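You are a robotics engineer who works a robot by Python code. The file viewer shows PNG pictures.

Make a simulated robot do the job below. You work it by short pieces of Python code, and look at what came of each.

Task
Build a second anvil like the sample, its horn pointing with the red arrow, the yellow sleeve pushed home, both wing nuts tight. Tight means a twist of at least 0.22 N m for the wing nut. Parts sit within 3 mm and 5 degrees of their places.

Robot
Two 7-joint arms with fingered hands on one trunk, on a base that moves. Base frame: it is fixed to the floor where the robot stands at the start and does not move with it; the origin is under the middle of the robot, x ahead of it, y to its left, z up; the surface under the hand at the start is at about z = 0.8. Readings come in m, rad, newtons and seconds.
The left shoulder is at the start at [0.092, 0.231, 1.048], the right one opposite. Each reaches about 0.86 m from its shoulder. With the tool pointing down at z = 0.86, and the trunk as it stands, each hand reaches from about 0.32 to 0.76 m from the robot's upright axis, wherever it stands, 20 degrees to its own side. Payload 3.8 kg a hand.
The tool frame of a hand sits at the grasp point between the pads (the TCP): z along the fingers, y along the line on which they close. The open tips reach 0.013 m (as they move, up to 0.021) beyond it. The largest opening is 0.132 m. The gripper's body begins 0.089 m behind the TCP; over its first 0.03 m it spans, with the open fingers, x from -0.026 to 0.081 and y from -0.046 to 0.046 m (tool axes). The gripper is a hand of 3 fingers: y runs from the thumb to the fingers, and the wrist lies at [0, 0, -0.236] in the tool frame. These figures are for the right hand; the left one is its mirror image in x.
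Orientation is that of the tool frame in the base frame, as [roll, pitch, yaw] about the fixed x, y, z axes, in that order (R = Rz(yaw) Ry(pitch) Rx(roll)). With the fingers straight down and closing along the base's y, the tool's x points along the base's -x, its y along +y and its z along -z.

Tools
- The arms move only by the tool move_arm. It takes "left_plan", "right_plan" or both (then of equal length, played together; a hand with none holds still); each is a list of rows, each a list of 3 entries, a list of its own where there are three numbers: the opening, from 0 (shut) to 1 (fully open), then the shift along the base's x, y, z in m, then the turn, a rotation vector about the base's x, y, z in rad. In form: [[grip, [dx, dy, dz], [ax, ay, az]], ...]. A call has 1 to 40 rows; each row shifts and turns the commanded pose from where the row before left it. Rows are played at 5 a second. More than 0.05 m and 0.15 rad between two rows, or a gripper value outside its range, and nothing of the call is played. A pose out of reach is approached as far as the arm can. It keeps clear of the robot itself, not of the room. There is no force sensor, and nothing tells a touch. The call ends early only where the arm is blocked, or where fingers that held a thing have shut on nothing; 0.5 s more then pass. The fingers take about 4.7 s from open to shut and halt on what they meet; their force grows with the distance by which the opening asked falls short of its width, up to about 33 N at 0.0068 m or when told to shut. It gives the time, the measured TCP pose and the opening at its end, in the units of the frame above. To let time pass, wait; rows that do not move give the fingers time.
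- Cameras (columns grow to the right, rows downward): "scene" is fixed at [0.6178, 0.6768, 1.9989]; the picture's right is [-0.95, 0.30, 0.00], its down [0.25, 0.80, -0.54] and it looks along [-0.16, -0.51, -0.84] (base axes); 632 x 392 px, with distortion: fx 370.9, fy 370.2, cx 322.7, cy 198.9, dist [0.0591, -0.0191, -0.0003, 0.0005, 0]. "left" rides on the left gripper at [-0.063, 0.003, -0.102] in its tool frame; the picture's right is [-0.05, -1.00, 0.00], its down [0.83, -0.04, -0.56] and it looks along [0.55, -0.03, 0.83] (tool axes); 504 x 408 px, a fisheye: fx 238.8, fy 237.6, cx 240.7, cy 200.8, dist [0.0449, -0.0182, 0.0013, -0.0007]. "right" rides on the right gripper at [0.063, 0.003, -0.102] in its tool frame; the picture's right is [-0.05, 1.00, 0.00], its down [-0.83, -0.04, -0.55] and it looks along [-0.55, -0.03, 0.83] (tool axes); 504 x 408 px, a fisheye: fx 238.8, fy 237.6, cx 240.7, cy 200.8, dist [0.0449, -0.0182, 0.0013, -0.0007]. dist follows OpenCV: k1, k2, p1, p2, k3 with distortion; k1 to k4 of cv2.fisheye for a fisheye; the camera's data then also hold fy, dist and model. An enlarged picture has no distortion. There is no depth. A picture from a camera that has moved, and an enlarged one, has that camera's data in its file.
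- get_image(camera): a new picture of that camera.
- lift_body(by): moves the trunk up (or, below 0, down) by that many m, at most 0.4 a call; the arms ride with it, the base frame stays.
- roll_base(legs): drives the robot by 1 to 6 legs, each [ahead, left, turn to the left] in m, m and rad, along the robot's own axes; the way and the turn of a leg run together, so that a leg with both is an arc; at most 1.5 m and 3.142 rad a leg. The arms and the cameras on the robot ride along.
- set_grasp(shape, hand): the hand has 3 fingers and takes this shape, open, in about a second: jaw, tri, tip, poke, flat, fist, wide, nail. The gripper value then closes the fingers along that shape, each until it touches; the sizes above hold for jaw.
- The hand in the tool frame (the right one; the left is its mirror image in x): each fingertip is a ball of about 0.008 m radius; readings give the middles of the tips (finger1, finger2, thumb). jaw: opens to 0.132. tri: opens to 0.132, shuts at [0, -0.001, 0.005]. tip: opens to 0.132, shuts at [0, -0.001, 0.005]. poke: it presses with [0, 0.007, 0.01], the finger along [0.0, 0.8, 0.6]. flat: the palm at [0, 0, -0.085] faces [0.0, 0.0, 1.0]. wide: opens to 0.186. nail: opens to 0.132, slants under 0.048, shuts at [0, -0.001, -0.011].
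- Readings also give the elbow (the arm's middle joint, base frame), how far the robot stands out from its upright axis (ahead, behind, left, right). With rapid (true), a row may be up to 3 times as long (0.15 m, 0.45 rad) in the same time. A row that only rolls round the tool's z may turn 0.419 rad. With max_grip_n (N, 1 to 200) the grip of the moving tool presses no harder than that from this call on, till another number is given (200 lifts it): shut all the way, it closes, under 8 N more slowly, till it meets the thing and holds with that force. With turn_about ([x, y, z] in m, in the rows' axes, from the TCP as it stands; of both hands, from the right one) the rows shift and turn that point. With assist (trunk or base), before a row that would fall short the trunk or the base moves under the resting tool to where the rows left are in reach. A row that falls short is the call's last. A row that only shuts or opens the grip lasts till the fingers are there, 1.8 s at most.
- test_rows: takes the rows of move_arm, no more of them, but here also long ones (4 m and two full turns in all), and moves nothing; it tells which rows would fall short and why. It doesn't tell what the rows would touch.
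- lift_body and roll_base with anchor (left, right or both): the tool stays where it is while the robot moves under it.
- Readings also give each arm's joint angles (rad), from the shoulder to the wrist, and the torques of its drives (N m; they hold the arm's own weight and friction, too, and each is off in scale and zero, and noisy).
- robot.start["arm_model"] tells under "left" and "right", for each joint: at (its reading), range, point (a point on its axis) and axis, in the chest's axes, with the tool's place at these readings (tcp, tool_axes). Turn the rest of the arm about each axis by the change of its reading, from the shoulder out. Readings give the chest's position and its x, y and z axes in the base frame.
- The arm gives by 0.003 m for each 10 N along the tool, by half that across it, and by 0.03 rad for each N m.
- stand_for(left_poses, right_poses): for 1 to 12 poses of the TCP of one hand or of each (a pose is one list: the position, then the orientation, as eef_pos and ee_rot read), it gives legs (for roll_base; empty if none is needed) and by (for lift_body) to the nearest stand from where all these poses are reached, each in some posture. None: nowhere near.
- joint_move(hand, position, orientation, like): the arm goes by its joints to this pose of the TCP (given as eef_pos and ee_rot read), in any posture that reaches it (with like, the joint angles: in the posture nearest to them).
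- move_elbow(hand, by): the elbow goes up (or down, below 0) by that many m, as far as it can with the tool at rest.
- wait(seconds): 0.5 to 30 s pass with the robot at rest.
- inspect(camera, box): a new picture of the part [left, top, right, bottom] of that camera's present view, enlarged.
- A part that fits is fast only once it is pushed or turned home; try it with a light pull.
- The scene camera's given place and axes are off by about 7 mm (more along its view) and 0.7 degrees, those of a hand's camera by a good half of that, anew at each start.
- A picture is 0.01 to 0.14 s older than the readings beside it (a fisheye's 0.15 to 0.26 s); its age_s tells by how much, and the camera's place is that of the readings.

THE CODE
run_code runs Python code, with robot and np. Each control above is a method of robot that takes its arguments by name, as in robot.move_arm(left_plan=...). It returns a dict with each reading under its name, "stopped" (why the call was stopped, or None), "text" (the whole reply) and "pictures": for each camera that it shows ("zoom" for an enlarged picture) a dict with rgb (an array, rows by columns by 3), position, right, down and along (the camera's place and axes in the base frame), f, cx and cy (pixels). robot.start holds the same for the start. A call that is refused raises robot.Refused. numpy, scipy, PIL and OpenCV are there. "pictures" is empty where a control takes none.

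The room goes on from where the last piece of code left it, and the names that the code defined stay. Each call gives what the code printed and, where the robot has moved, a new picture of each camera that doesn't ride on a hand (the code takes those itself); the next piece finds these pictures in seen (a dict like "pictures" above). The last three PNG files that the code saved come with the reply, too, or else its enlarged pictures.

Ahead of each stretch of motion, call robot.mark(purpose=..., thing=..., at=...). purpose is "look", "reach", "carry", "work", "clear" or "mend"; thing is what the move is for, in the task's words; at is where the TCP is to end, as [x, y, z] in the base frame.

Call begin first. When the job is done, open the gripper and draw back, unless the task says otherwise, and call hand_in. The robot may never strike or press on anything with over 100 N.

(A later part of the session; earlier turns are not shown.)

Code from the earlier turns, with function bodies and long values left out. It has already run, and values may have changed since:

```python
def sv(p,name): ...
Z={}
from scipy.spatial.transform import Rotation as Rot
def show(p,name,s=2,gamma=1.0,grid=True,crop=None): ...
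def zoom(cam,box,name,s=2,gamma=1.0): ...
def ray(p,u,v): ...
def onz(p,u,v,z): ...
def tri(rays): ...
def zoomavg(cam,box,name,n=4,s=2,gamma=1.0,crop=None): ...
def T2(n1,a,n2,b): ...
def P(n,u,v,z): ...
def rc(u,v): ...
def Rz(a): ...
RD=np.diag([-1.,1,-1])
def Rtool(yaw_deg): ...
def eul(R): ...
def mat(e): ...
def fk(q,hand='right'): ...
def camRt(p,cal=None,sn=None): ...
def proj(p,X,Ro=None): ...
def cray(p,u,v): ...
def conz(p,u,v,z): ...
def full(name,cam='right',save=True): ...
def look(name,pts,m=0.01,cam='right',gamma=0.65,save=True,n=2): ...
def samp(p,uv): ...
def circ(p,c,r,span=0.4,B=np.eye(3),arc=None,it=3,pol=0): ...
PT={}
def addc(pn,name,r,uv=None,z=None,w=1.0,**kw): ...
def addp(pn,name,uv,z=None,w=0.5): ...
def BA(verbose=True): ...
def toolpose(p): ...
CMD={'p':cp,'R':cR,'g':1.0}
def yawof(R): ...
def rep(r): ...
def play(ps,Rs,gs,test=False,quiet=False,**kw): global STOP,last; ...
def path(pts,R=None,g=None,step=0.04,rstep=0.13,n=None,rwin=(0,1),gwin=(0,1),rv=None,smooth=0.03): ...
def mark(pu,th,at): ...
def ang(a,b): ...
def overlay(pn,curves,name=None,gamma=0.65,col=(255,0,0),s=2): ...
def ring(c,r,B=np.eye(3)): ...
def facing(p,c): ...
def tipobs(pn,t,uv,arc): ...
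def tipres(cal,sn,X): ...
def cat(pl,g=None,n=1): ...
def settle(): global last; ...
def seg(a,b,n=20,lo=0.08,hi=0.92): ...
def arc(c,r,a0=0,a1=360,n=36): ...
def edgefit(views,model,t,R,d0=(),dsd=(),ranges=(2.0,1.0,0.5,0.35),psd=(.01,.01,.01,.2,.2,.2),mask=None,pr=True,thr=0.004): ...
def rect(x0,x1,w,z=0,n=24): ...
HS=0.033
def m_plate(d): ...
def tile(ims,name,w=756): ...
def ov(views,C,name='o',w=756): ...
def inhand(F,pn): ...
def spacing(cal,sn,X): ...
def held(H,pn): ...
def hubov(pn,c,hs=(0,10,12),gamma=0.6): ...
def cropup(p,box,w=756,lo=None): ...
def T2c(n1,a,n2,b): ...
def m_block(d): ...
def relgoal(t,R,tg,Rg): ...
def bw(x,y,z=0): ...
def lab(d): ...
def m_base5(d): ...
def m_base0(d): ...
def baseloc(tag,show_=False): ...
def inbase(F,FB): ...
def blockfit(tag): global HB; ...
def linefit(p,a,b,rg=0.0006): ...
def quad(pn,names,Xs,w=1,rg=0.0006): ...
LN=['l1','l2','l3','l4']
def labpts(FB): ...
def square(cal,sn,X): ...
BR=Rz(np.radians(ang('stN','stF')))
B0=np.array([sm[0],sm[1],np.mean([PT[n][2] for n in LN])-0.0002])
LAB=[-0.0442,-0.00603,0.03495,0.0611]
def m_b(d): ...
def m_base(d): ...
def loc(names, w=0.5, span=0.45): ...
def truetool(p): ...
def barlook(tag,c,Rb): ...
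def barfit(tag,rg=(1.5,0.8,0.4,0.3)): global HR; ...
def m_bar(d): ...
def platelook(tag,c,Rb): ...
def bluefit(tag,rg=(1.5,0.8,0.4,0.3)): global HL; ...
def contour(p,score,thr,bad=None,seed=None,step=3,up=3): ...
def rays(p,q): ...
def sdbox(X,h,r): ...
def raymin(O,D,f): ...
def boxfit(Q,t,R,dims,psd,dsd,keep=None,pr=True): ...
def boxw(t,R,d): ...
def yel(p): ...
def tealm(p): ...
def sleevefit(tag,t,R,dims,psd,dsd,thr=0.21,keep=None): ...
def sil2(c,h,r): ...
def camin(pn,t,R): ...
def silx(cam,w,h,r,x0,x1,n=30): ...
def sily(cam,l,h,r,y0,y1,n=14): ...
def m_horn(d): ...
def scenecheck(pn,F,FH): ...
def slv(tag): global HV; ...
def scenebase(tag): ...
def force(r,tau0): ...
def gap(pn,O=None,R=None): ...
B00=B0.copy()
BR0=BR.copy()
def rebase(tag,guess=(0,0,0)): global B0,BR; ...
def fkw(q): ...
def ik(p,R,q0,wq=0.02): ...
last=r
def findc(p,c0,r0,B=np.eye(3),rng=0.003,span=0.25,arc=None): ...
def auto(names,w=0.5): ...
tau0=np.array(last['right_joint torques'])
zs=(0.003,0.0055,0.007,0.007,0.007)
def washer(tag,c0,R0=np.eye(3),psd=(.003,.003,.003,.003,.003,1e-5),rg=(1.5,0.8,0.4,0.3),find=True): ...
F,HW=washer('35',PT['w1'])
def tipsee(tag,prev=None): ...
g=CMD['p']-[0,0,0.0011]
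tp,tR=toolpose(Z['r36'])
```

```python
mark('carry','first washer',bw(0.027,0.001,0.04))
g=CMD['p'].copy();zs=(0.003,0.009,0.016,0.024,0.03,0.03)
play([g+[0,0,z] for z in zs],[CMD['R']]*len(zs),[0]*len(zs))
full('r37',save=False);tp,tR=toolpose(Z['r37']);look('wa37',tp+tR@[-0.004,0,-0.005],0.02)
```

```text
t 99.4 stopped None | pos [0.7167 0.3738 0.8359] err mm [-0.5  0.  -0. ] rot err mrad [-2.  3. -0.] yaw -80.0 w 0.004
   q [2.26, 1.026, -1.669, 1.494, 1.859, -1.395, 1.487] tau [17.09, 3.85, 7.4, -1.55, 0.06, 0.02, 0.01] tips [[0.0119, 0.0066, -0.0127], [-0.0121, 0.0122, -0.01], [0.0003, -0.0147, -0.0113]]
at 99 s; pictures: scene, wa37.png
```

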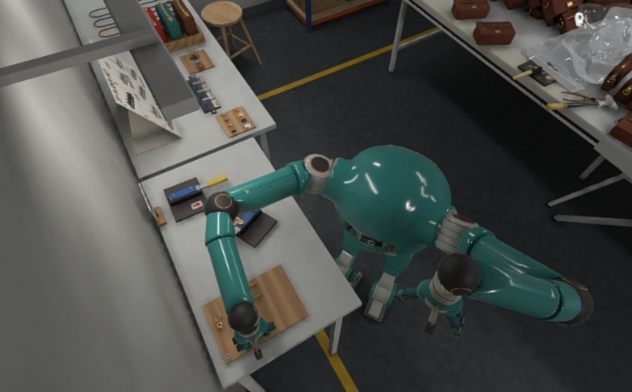

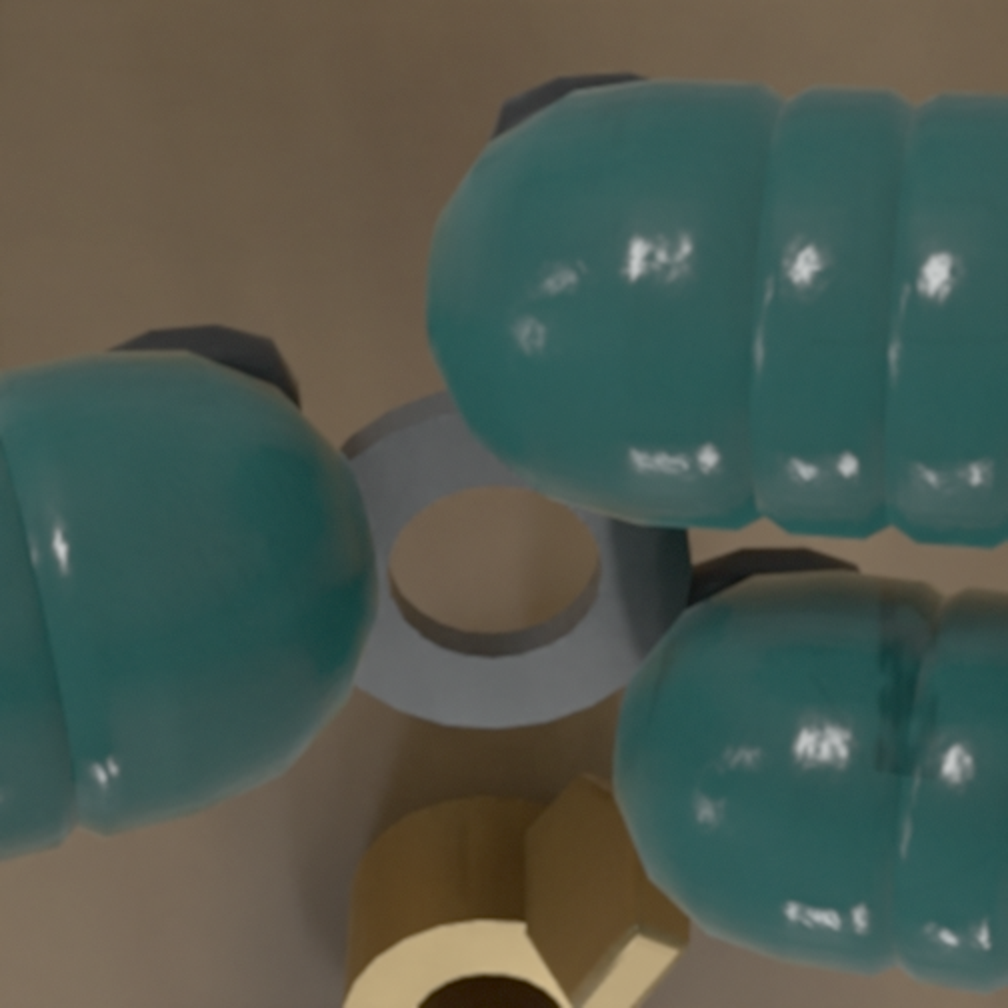

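```python
def wfit(tag,rg=(1.0,0.6,0.3,0.25)):
    global HW
    full('r'+tag,save=False);c,R=held(HW,'r'+tag);pn='wa'+tag;look(pn,c,0.011,save=False,n=3)
    tR=toolpose(Z[pn])[1];R=tR@RD@Rot.from_rotvec(np.r_[Rot.from_matrix(RD@HW[1]).as_rotvec()[:2],0]).as_matrix()
    F=edgefit([pn],lambda d:[arc([0,0,0],0.00803,-100,100,n=70),arc([0,0,0],d[0],100,260,n=30),arc([0,0,-0.0016],d[0],-50,50,n=14),arc([0,0,-0.0016],0.00803,140,220,n=30)],c,R,[0.0043],[.00003],ranges=rg,psd=(.002,.002,.001,.05,.05,1e-5));HW=inhand(F,pn);ov([pn],F['C'],w=900);return F
HW=(np.array([-0.0061,-0.0003,-0.0045]),RD.copy());F=wfit('37')
# base pose in the present calibration
sm=(PT['stN']+PT['stF'])/2;dB=BR0.T@(B0-B00);dR=BR0.T@BR
BR0=Rz(np.radians(ang('stN','stF')));B00=np.array([sm[0],sm[1],np.mean([PT[n][2] for n in LN])-0.0002]);B0=B00+BR0@dB;BR=BR0@dR
G=edgefit(['sb22'],lambda d:lab(LAB),B00,BR0,psd=(.005,.005,1e-5,1e-5,1e-5,.05),ranges=(3,1.5,1),pr=False);SOFF=BR0.T@(G['t']-B00);print(SOFF);rebase('37');print(B0)
ya=np.degrees(eul(BR)[2]);Rw=Rtool(ya)
hv=bw(HS,0,0.048+0.0016+0.008)-Rw@HW[0];p0=CMD['p'];print(hv)
pl=path([[p0[0]+0.005,p0[1]-0.02,0.87],[0.77,0.2,0.905],[0.865,-0.1,0.905],hv+[0,0,0.018],hv],Rw,step=0.036,rwin=(0.05,0.9),smooth=0.025)
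play(*pl,test=True)
play(*cat(pl,n=2))
F=wfit('38');FB=baseloc('38');inbase(F,FB);full('r38')
```

```text
fit t [0.7201 0.3678 0.8392] rpy deg [ -2.09  -0.19 -80.1 ] dims [4.3] n 107 med 0.022 mm sd [0.2  0.02 0.28 5.66 6.42 0.01]
in hand t mm [ 6.21 -0.67  4.17] rpy [-2.    0.01 -0.  ]
[ 0.0001  0.0001 -0.    ]
base now [ 4.1  -0.06  0.  ] 0.10049207950867836
[ 0.8708 -0.2117  0.815 ]
[ 0.8969 -0.2056  0.8684]
20 rows every row is in reach
right fingertips at the last pose, as now bent (base frame): [[0.884, -0.202, 0.88], [0.906, -0.191, 0.878], [0.9, -0.219, 0.879]]
t 104.1 stopped None | pos [ 0.8984 -0.2058  0.8678] err mm [ 1.5 -0.2 -0.6] rot err mrad [-5.  2. -2.] yaw 11.6 w 0.0039
   q [2.206, 2.229, -1.801, 1.358, 1.789, -1.557, -1.447] tau [0.54, 0.21, 7.18, -0.48, -0.06, 0.05, 0.01] tips [[0.0119, 0.0066, -0.0127], [-0.0121, 0.0122, -0.01], [0.0003, -0.0147, -0.0113]]
fit t [ 0.9037 -0.2047  0.872 ] rpy deg [-1.58  0.26 11.5 ] dims [4.31] n 96 med 0.027 mm sd [0.22 0.02 0.31 6.63 7.36 0.01]
in hand t mm [ 6.24 -0.74  4.17] rpy [-1.29  0.18 -0.  ]
fit t [ 0.871  -0.2111  0.8145] rpy deg [-0.21  0.02 11.63] dims [] n 104 med 0.022 mm sd [0.03 0.03 0.03 0.72 1.06 0.56]
in base mm [33.3  -0.47 57.46] rpy [-1.37  0.24 -0.13]
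at 104 s; pictures: scene, o.png, r38.png
```

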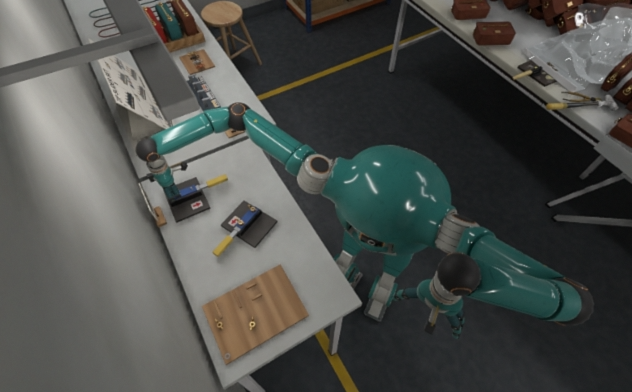

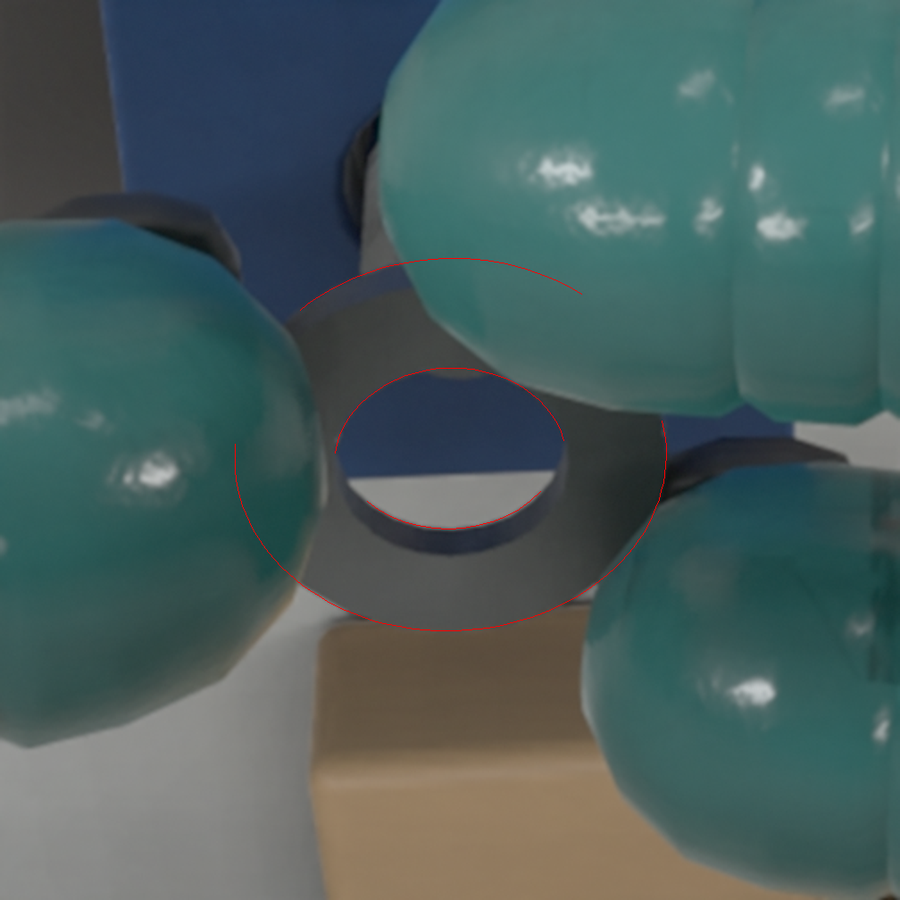

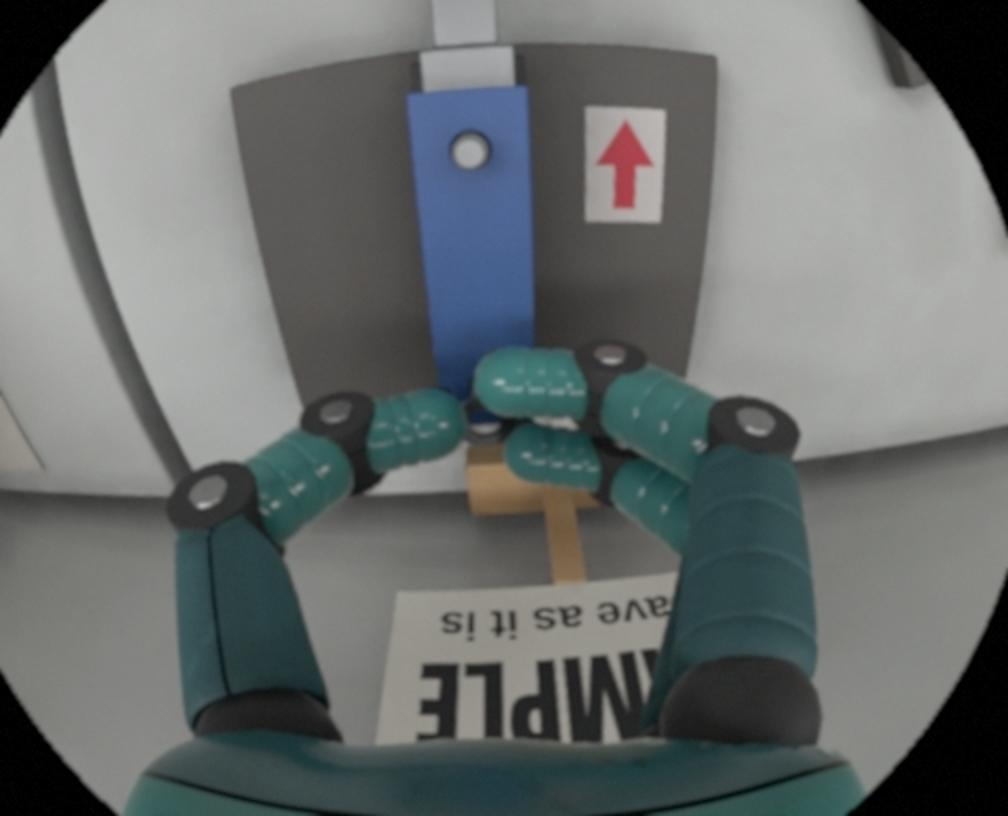

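```python
g=CMD['p']+BR@[-0.0003,0.0005,0];zs=(0.002,0.005,0.007,0.007,0.007)
play([g-[0,0,z] for z in zs],[CMD['R']]*len(zs),[0]*len(zs))
F=wfit('39',rg=(0.4,0.3,0.25));FB=baseloc('39');inbase(F,FB)
ov(['wa39'],F['C']+[ring(FB['t']+FB['R']@[HS,0,0.048],0.003)],w=900)
```

```text
t 105.2 stopped None | pos [ 0.8961 -0.2045  0.8617] err mm [-0.4  0.6  0.3] rot err mrad [3. 1. 5.] yaw 12.0 w 0.0035
   q [2.203, 2.232, -1.82, 1.365, 1.799, -1.532, -1.454] tau [0.53, -0.4, 6.88, -0.42, -0.14, 0.02, 0.05] tips [[0.0119, 0.0066, -0.0127], [-0.0118, 0.0108, -0.0101], [0.0, -0.0145, -0.0095]]
fit t [ 0.9029 -0.2049  0.8661] rpy deg [-5.57 -1.02 11.98] dims [4.32] n 81 med 0.054 mm sd [0.28 0.04 0.4  9.82 9.63 0.01]
in hand t mm [ 5.71 -0.81  4.52] rpy [-5.68 -0.95  0.07]
fit t [ 0.8711 -0.2122  0.8151] rpy deg [-0.21  0.03 11.57] dims [] n 105 med 0.021 mm sd [0.03 0.03 0.03 0.69 0.98 0.54]
in base mm [32.55  0.6  50.99] rpy [-5.35 -1.06  0.41]
at 105 s; pictures: scene, o.png
```

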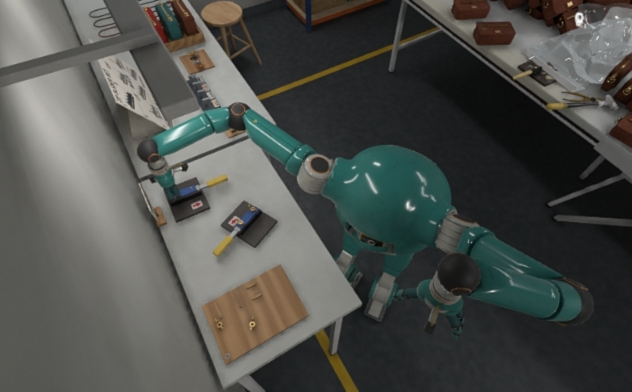

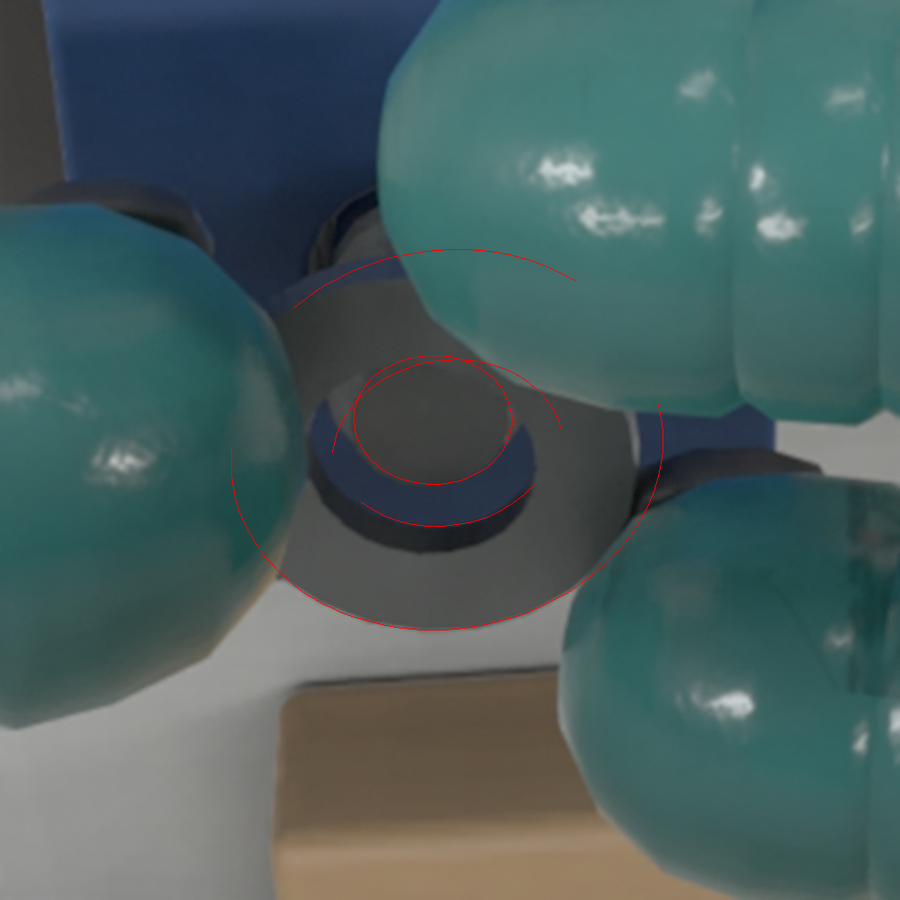

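```python
HW=(np.array([-0.0062,-0.0018,-0.0042]),RD.copy())
g=CMD['p']+BR@[0,0.0001,0];zs=(0.0012,0.0025,0.004,0.006,0.008,0.008,0.008)
play([g-[0,0,z] for z in zs],[CMD['R']]*len(zs),[0]*len(zs))
F=wfit('40');FB=baseloc('40');inbase(F,FB)
ov(['wa40'],[ring(FB['t']+FB['R']@[HS,0,0.048],0.003)],w=900)
```

```text
t 106.7 stopped None | pos [ 0.8963 -0.2045  0.8524] err mm [-0.2  0.5 -1. ] rot err mrad [2. 2. 5.] yaw 12.0 w 0.003
   q [2.197, 2.231, -1.843, 1.372, 1.806, -1.504, -1.454] tau [1.5, 0.15, 7.67, -1.11, -0.03, 0.04, 0.05] tips [[0.0119, 0.0066, -0.0127], [-0.0118, 0.0108, -0.0101], [-0.0002, -0.0141, -0.0111]]
fit t [ 0.9012 -0.2034  0.8586] rpy deg [ 1.13 -0.14 11.94] dims [4.3] n 87 med 0.025 mm sd [0.21 0.02 0.3  6.88 7.07 0.01]
in hand t mm [ 5.74 -1.08  4.4 ] rpy [ 1.06 -0.12 -0.  ]
fit t [ 0.8697 -0.2101  0.8159] rpy deg [-0.05 -0.01 11.73] dims [] n 104 med 0.023 mm sd [0.03 0.03 0.03 0.67 1.   0.58]
in base mm [32.25  0.08 42.71] rpy [ 1.19 -0.12  0.21]
at 107 s; pictures: scene, o.png
```

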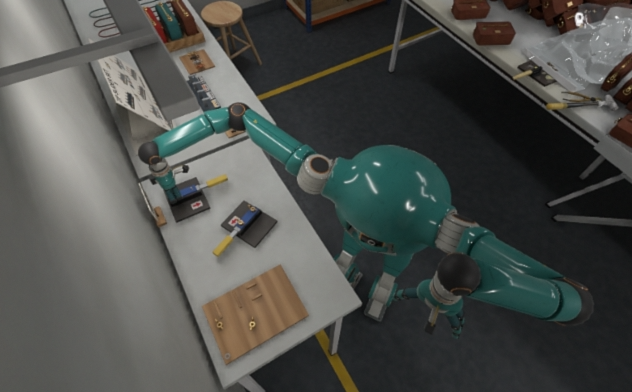

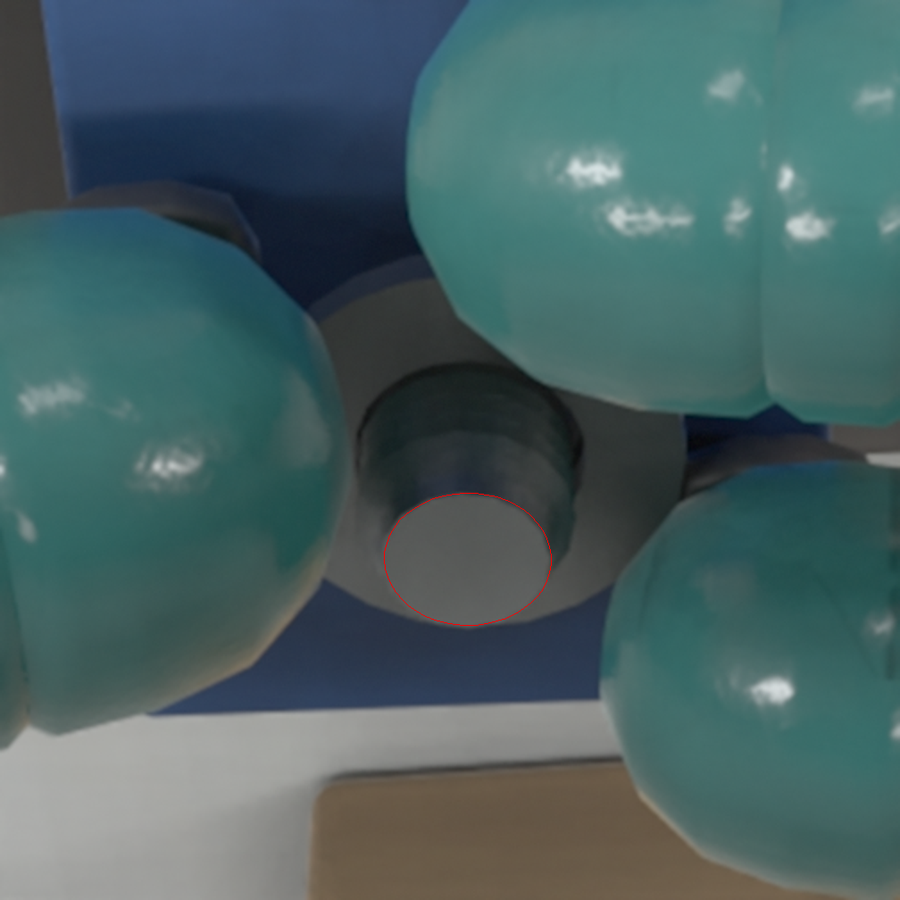

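```python
R12=Rz(np.radians(12))
o,d=ray(Z['r34'],835/2,323/2);cc=o+d*(0.809-o[2])/d[2];o,d=ray(Z['r34'],795/2,380/2);ww=o+d*(0.8106-o[2])/d[2];print('tray corner rel w2',R12.T@(cc-ww))
p0=CMD['p']-[0,0,0.0008]
play([p0],[CMD['R']],[0],quiet=True)
mark('clear','first washer',[p0[0],p0[1],0.89])
play([p0],[CMD['R']],[0.14],quiet=True)
look('wd1',bw(HS,0,0.042),0.015)
w2=PT['w2'].copy();Rw=Rtool(12);gw=w2+Rw@[0.006,0.0005,0];gw[2]=0.813
mark('reach','second washer',[gw[0],gw[1],0.806])
pl=path([[p0[0],p0[1],0.885],[0.875,-0.1,0.90],[0.82,0.27,0.885],[gw[0],gw[1],0.85],gw],Rw,step=0.044,smooth=0.025)
play(*pl,test=True)
play(*cat(pl,n=2));full('r41')
F,HW=washer('41',PT['w2'])
```

```text
tray corner rel w2 [ 0.0112  0.018  -0.0016]
17 rows every row is in reach
right fingertips at the last pose, as now bent (base frame): [[0.791, 0.402, 0.824], [0.815, 0.407, 0.823], [0.81, 0.369, 0.825]]
t 112.4 stopped None | pos [0.8062 0.3874 0.8127] err mm [-0.3 -0.4 -0.3] rot err mrad [ 2.  2. -1.] yaw 12.0 w 0.0181
   q [2.173, 0.923, -1.669, 1.079, 1.871, -1.415, -0.436] tau [18.68, 5.89, 6.7, -1.05, -0.09, 0.15, 0.1] tips [[0.0113, 0.0169, -0.0107], [-0.0122, 0.0172, -0.0101], [0.0007, -0.0187, -0.0121]]
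fit t [0.8123 0.3892 0.8105] rpy deg [0.02 0.03 0.  ] dims [4.3] n 100 med 0.019 mm sd [0.12 0.02 0.18 2.66 2.65 0.01]
in hand t mm [ 4.71 -0.45 -3.13] rpy [ -0.09  -0.08 -11.95]
at 112 s; pictures: scene, wd1.png, r41.png, o.png
```

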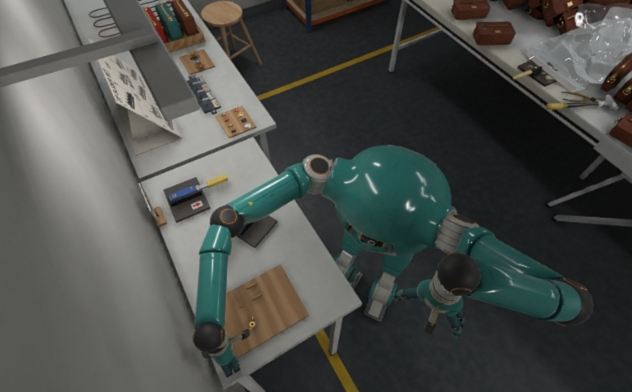

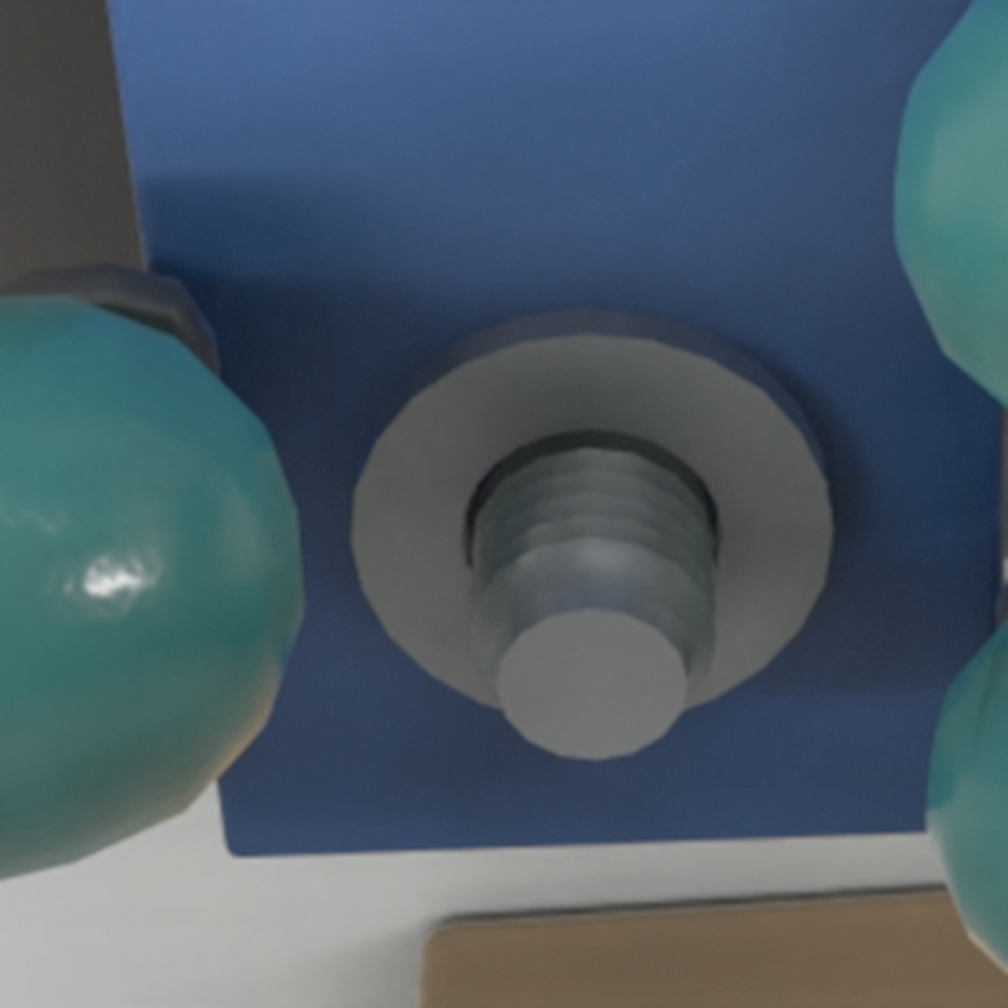

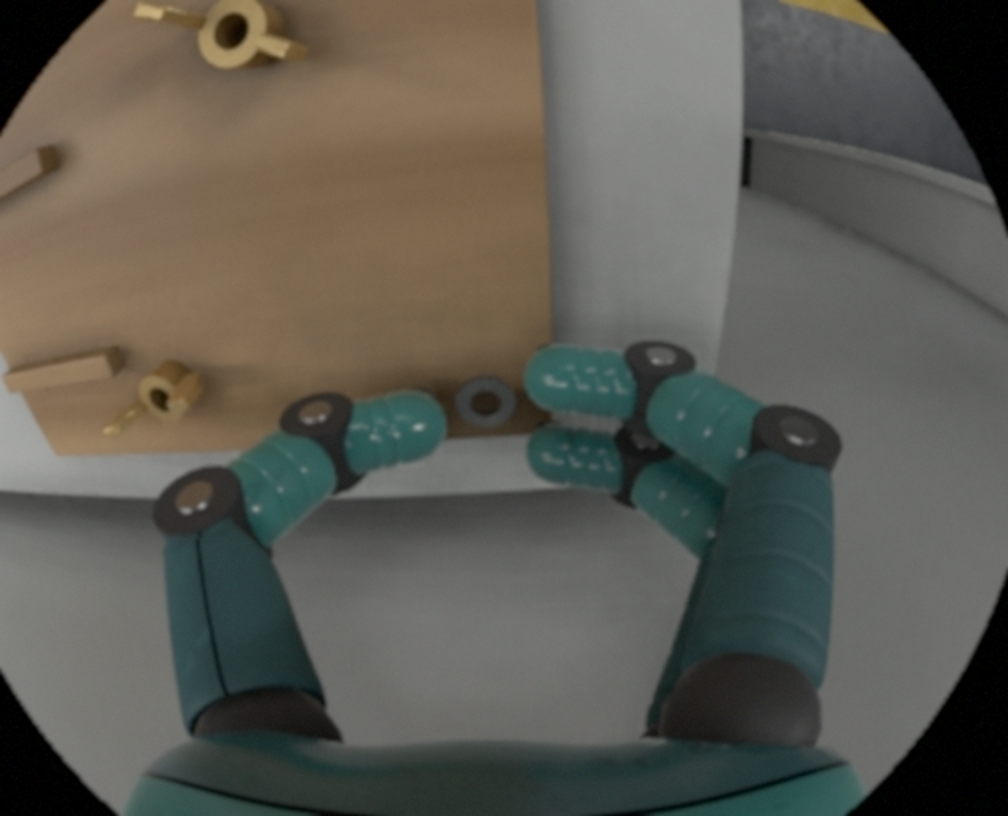

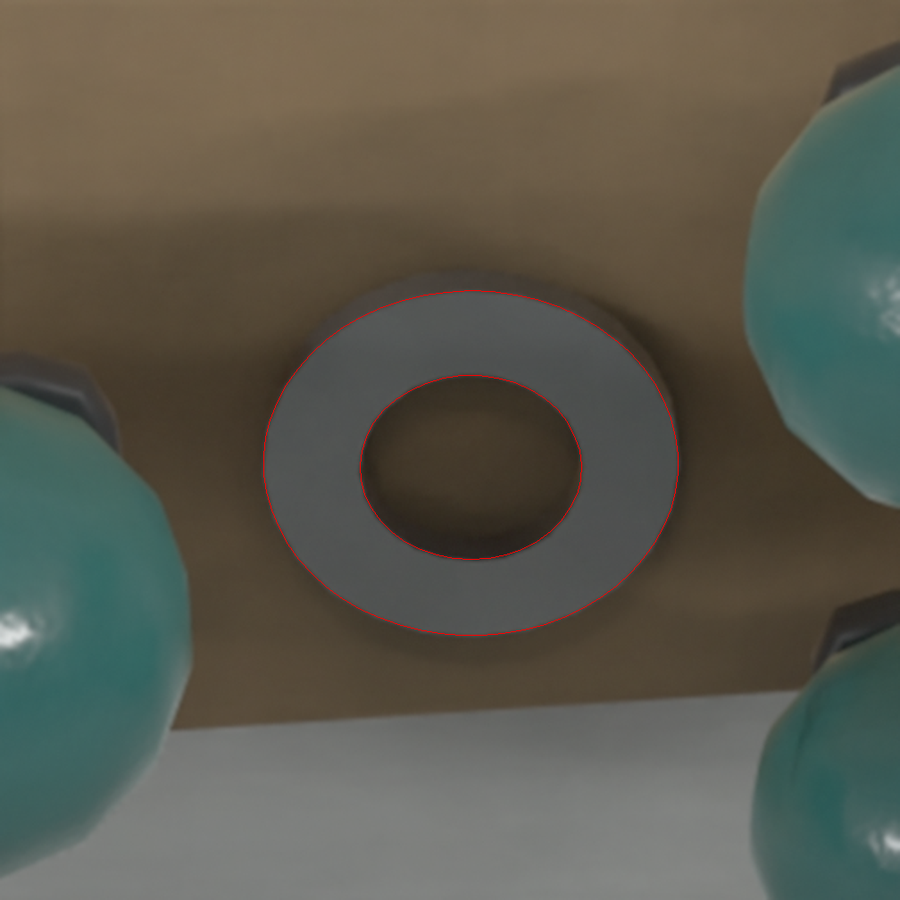

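```python
tau0=np.array(last['right_joint torques'])
g=CMD['p']+R12@[-0.0013,0,0]
zs=(0.003,0.006,0.008,0.008,0.008)
play([g-[0,0,z] for z in zs],[CMD['R']]*5,[0.14]*5);force(last,tau0)
F,HW=washer('42',PT['w2'])
t=RD@HW[0]
if abs(t[0]-0.006)<0.001 and abs(t[1]+0.0005)<0.0012 and t[2]>0.004:
    play([CMD['p']],[CMD['R']],[0.0],max_grip_n=5)
    full('r43',save=False);tp,tR=toolpose(Z['r43']);look('wa43',tp+tR@[-0.004,0,-0.005],0.02)
```

```text
t 113.5 stopped None | pos [0.8053 0.3878 0.8065] err mm [0.1 0.3 1.5] rot err mrad [ 3.  1. -1.] yaw 12.0 w 0.0181
   q [2.162, 0.925, -1.667, 1.091, 1.864, -1.403, -0.429] tau [18.48, 5.75, 6.26, -1.45, -0.03, 0.01, 0.05] tips [[0.0113, 0.0169, -0.0107], [-0.0122, 0.0172, -0.0101], [0.0007, -0.0187, -0.0121]]
push N (base axes) [-0.3 -0.5 -0.1]
fit t [0.8135 0.3891 0.8111] rpy deg [-0.03 -0.03  0.  ] dims [4.29] n 100 med 0.015 mm sd [0.13 0.02 0.17 2.6  2.59 0.01]
in hand t mm [ 6.33 -0.67  4.86] rpy [ -0.08   0.14 -11.88]
t 114.8 stopped None | pos [0.8053 0.3877 0.807 ] err mm [0.1 0.2 2. ] rot err mrad [ 3.  1. -3.] yaw 11.8 w 0.0047
   q [2.162, 0.925, -1.667, 1.091, 1.864, -1.403, -0.429] tau [18.39, 5.44, 6.04, -0.98, 0.01, 0.1, 0.02] tips [[0.0115, 0.0076, -0.0118], [-0.0119, 0.0124, -0.0099], [0.0001, -0.0135, -0.0107]]
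at 115 s; pictures: scene, o.png, wa43.png
```

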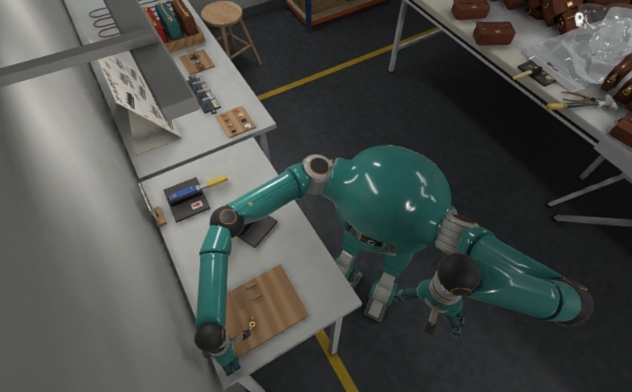

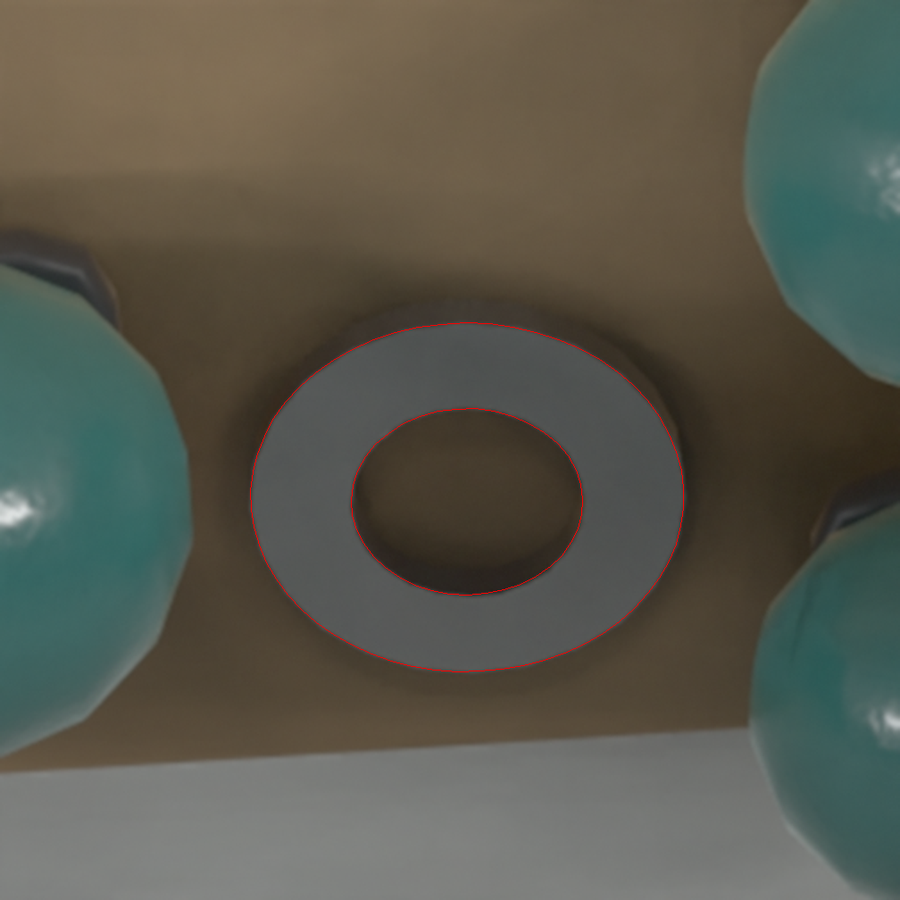

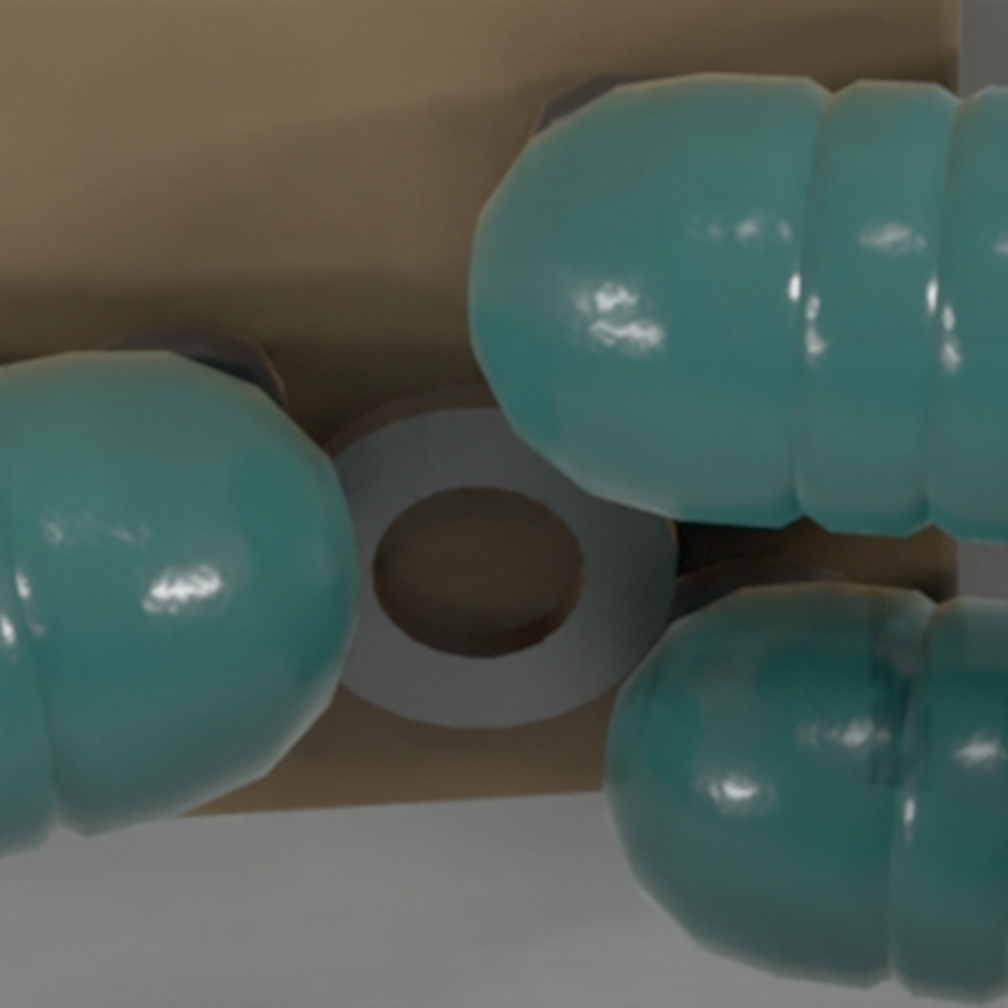

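```python
mark('carry','second washer',bw(-0.039,0.001,0.04))
g=CMD['p'].copy();zs=(0.003,0.009,0.016,0.024,0.03)
play([g+[0,0,z] for z in zs],[CMD['R']]*len(zs),[0]*len(zs))
HW=(np.array([-0.0061,-0.0008,-0.0043]),RD.copy());F=wfit('44')
assert last['right_width']>0.002 and last['right_fingertips'][1][1]-last['right_fingertips'][2][1]>0.023
Rw=Rtool(ya);hv=bw(-HS,0,0.048+0.0016+0.007)-Rw@HW[0];p0=CMD['p'];print(hv)
pl=path([[p0[0],p0[1]-0.015,0.865],[0.812,0.2,0.90],[0.828,-0.11,0.90],hv+[0,0,0.018],hv],Rw,step=0.036,smooth=0.025)
play(*pl,test=True)
play(*cat(pl,n=2))
F=wfit('45');FB=baseloc('45');inbase(F,FB);full('r45')
```

```text
t 116.2 stopped None | pos [0.8054 0.3886 0.8356] err mm [0.2 1.1 0.6] rot err mrad [ 3.  1. -3.] yaw 11.8 w 0.0049
   q [2.201, 0.934, -1.644, 1.079, 1.871, -1.461, -0.435] tau [18.18, 4.54, 6.47, -1.71, -0.06, -0.02, 0.04] tips [[0.0115, 0.0076, -0.0118], [-0.0119, 0.0124, -0.0099], [0.0001, -0.0135, -0.0107]]
fit t [0.8124 0.3891 0.8399] rpy deg [-1.77 -0.02 11.85] dims [4.33] n 111 med 0.015 mm sd [0.2  0.02 0.28 5.66 6.18 0.01]
in hand t mm [ 6.24 -0.71  3.91] rpy [-1.93  0.11 -0.  ]
[ 0.8322 -0.2189  0.8677]
20 rows every row is in reach
right fingertips at the last pose, as now bent (base frame): [[0.819, -0.214, 0.88], [0.841, -0.205, 0.878], [0.835, -0.233, 0.879]]
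t 120.6 stopped None | pos [ 0.8321 -0.2194  0.868 ] err mm [-0.1 -0.5  0.3] rot err mrad [3. 1. 3.] yaw 11.8 w 0.0049
   q [2.274, 2.454, -1.77, 1.639, 1.71, -1.627, -1.37] tau [-1.38, -1.77, 7.55, -0.14, -0.14, 0.01, 0.08] tips [[0.0115, 0.0076, -0.0118], [-0.0119, 0.0124, -0.0099], [0.0001, -0.0135, -0.0107]]
fit t [ 0.8387 -0.2179  0.8722] rpy deg [ 1.63 -0.18 11.81] dims [4.29] n 100 med 0.018 mm sd [0.21 0.02 0.29 5.88 6.62 0.01]
in hand t mm [ 6.08 -0.93  4.31] rpy [ 1.49 -0.18 -0.  ]
fit t [ 0.8714 -0.2106  0.8149] rpy deg [-0.17 -0.04 11.6 ] dims [] n 74 med 0.024 mm sd [0.05 0.04 0.05 0.94 1.32 0.84]
in base mm [-33.51  -0.71  57.32] rpy [ 1.8  -0.14  0.21]
at 121 s; pictures: scene, o.png, r45.png
```

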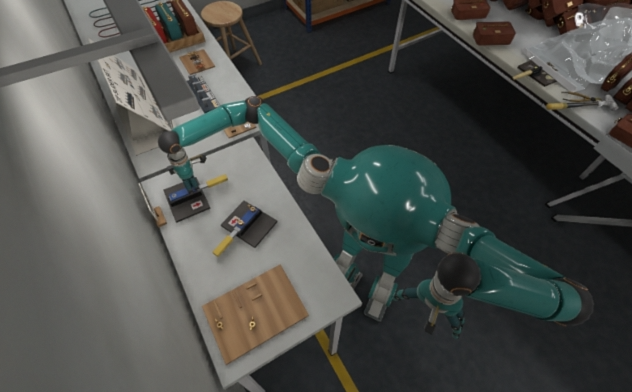

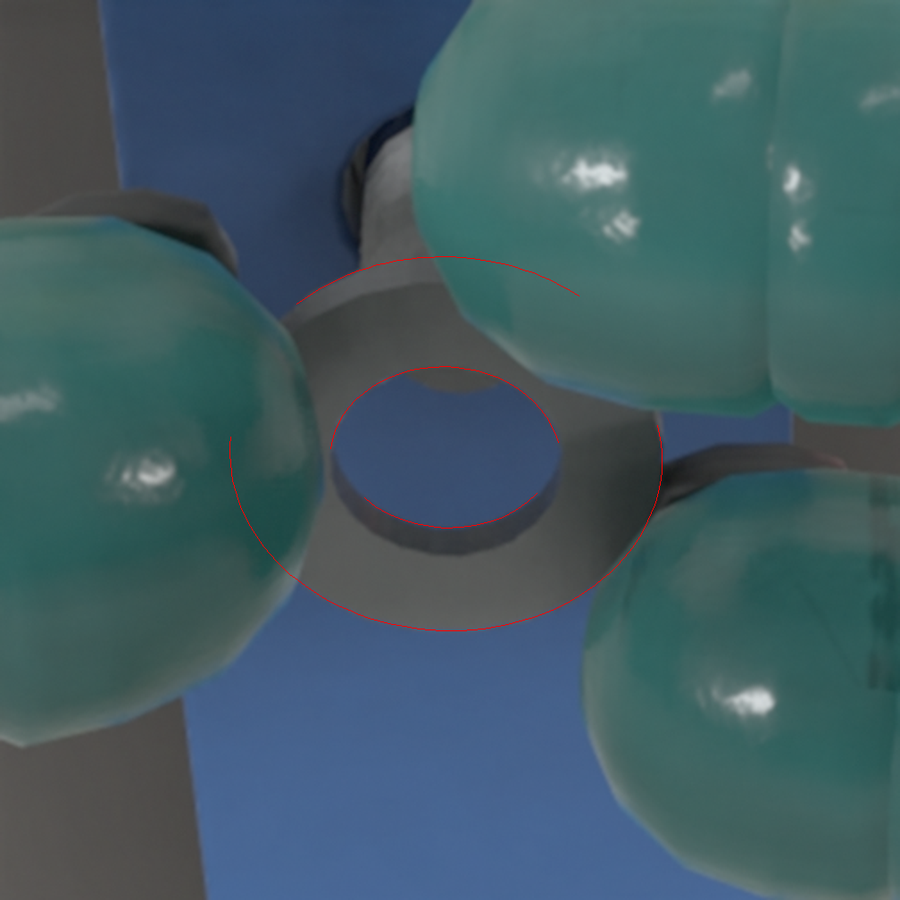

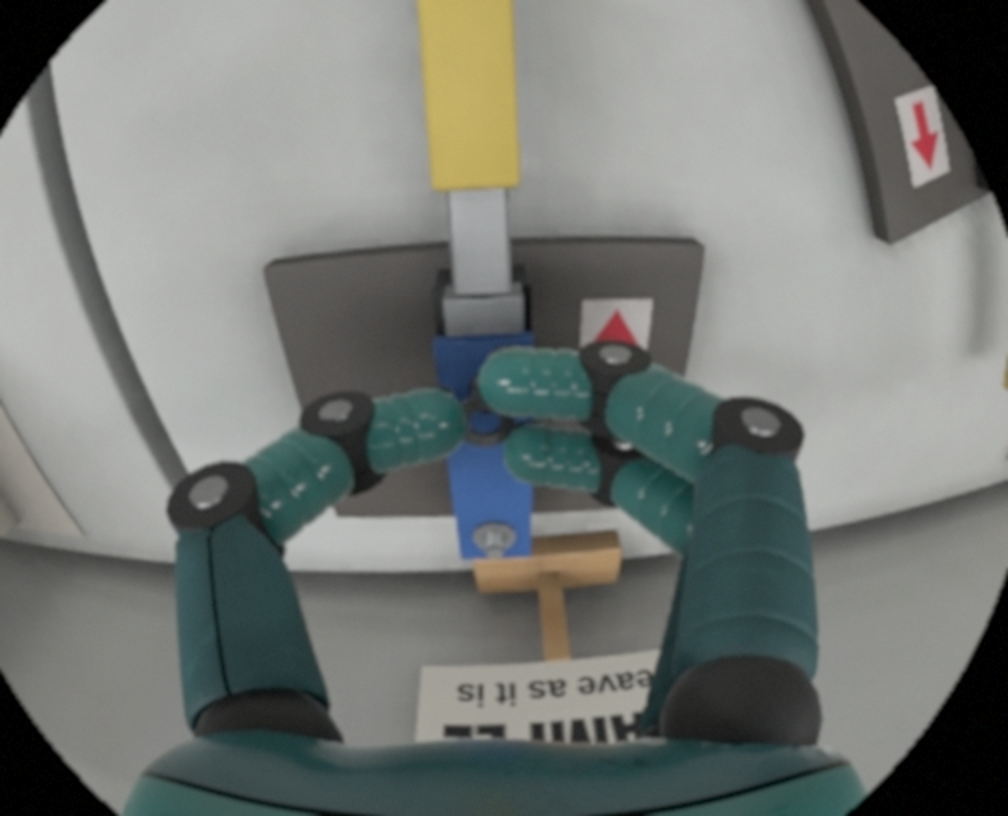

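```python
g=CMD['p']+BR@[0.0002,0.0005,0];zs=(0.002,0.005,0.007,0.007,0.007)
play([g-[0,0,z] for z in zs],[CMD['R']]*len(zs),[0]*len(zs))
F=wfit('46',rg=(1.2,0.7,0.3,0.25));FB=baseloc('46');t,e=inbase(F,FB)
ov(['wa46'],F['C']+[ring(FB['t']+FB['R']@[-HS,0,0.048],0.003)],'o1',w=900)
d=np.array([-HS-0.0003-t[0],-t[1],0])
if np.linalg.norm(d)<0.0009:
    g=CMD['p']+BR@d*0.6;zs=(0.0012,0.0025,0.004,0.006,0.008,0.0085,0.0085)
    play([g-[0,0,z] for z in zs],[CMD['R']]*len(zs),[0]*len(zs))
    F=wfit('47');FB=baseloc('47');inbase(F,FB)
```

```text
t 121.7 stopped None | pos [ 0.832  -0.2187  0.861 ] err mm [-0.3 -0.3  0.3] rot err mrad [2. 2. 5.] yaw 12.0 w 0.0049
   q [2.274, 2.452, -1.789, 1.644, 1.71, -1.607, -1.367] tau [-1.45, -1.58, 7.32, -0.13, -0.03, 0.06, 0.0] tips [[0.0115, 0.0076, -0.0118], [-0.0119, 0.0124, -0.0099], [0.0001, -0.0135, -0.0107]]
fit t [ 0.8394 -0.2171  0.8667] rpy deg [ 1.62 -0.15 11.91] dims [4.29] n 99 med 0.017 mm sd [0.22 0.02 0.31 5.99 6.8  0.01]
in hand t mm [ 5.95 -0.92  4.5 ] rpy [ 1.59 -0.1  -0.  ]
fit t [ 0.8717 -0.2112  0.8159] rpy deg [-0.12  0.02 11.65] dims [] n 69 med 0.016 mm sd [0.06 0.04 0.05 0.93 1.35 0.85]
in base mm [-32.85   0.61  50.71] rpy [ 1.74 -0.17  0.26]
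t 123.2 stopped None | pos [ 0.8321 -0.2192  0.8518] err mm [ 0.  -0.4 -0.4] rot err mrad [2. 2. 5.] yaw 12.0 w 0.0049
   q [2.272, 2.454, -1.815, 1.649, 1.709, -1.58, -1.368] tau [-1.92, -0.91, 7.35, -0.23, 0.0, 0.14, 0.03] tips [[0.0115, 0.0076, -0.0118], [-0.0119, 0.0124, -0.0099], [0.0001, -0.0135, -0.0107]]
fit t [ 0.8391 -0.2175  0.8578] rpy deg [ 1.56  0.35 11.83] dims [4.28] n 92 med 0.019 mm sd [0.23 0.03 0.32 6.46 6.9  0.01]
in hand t mm [ 5.56 -0.87  5.03] rpy [1.53 0.35 0.01]
fit t [ 0.872  -0.2105  0.8147] rpy deg [-0.07 -0.03 11.61] dims [] n 63 med 0.020 mm sd [0.05 0.05 0.05 1.01 1.3  0.82]
in base mm [-33.63  -0.28  43.14] rpy [1.63 0.37 0.22]
at 123 s; pictures: scene, o1.png, o.png
```

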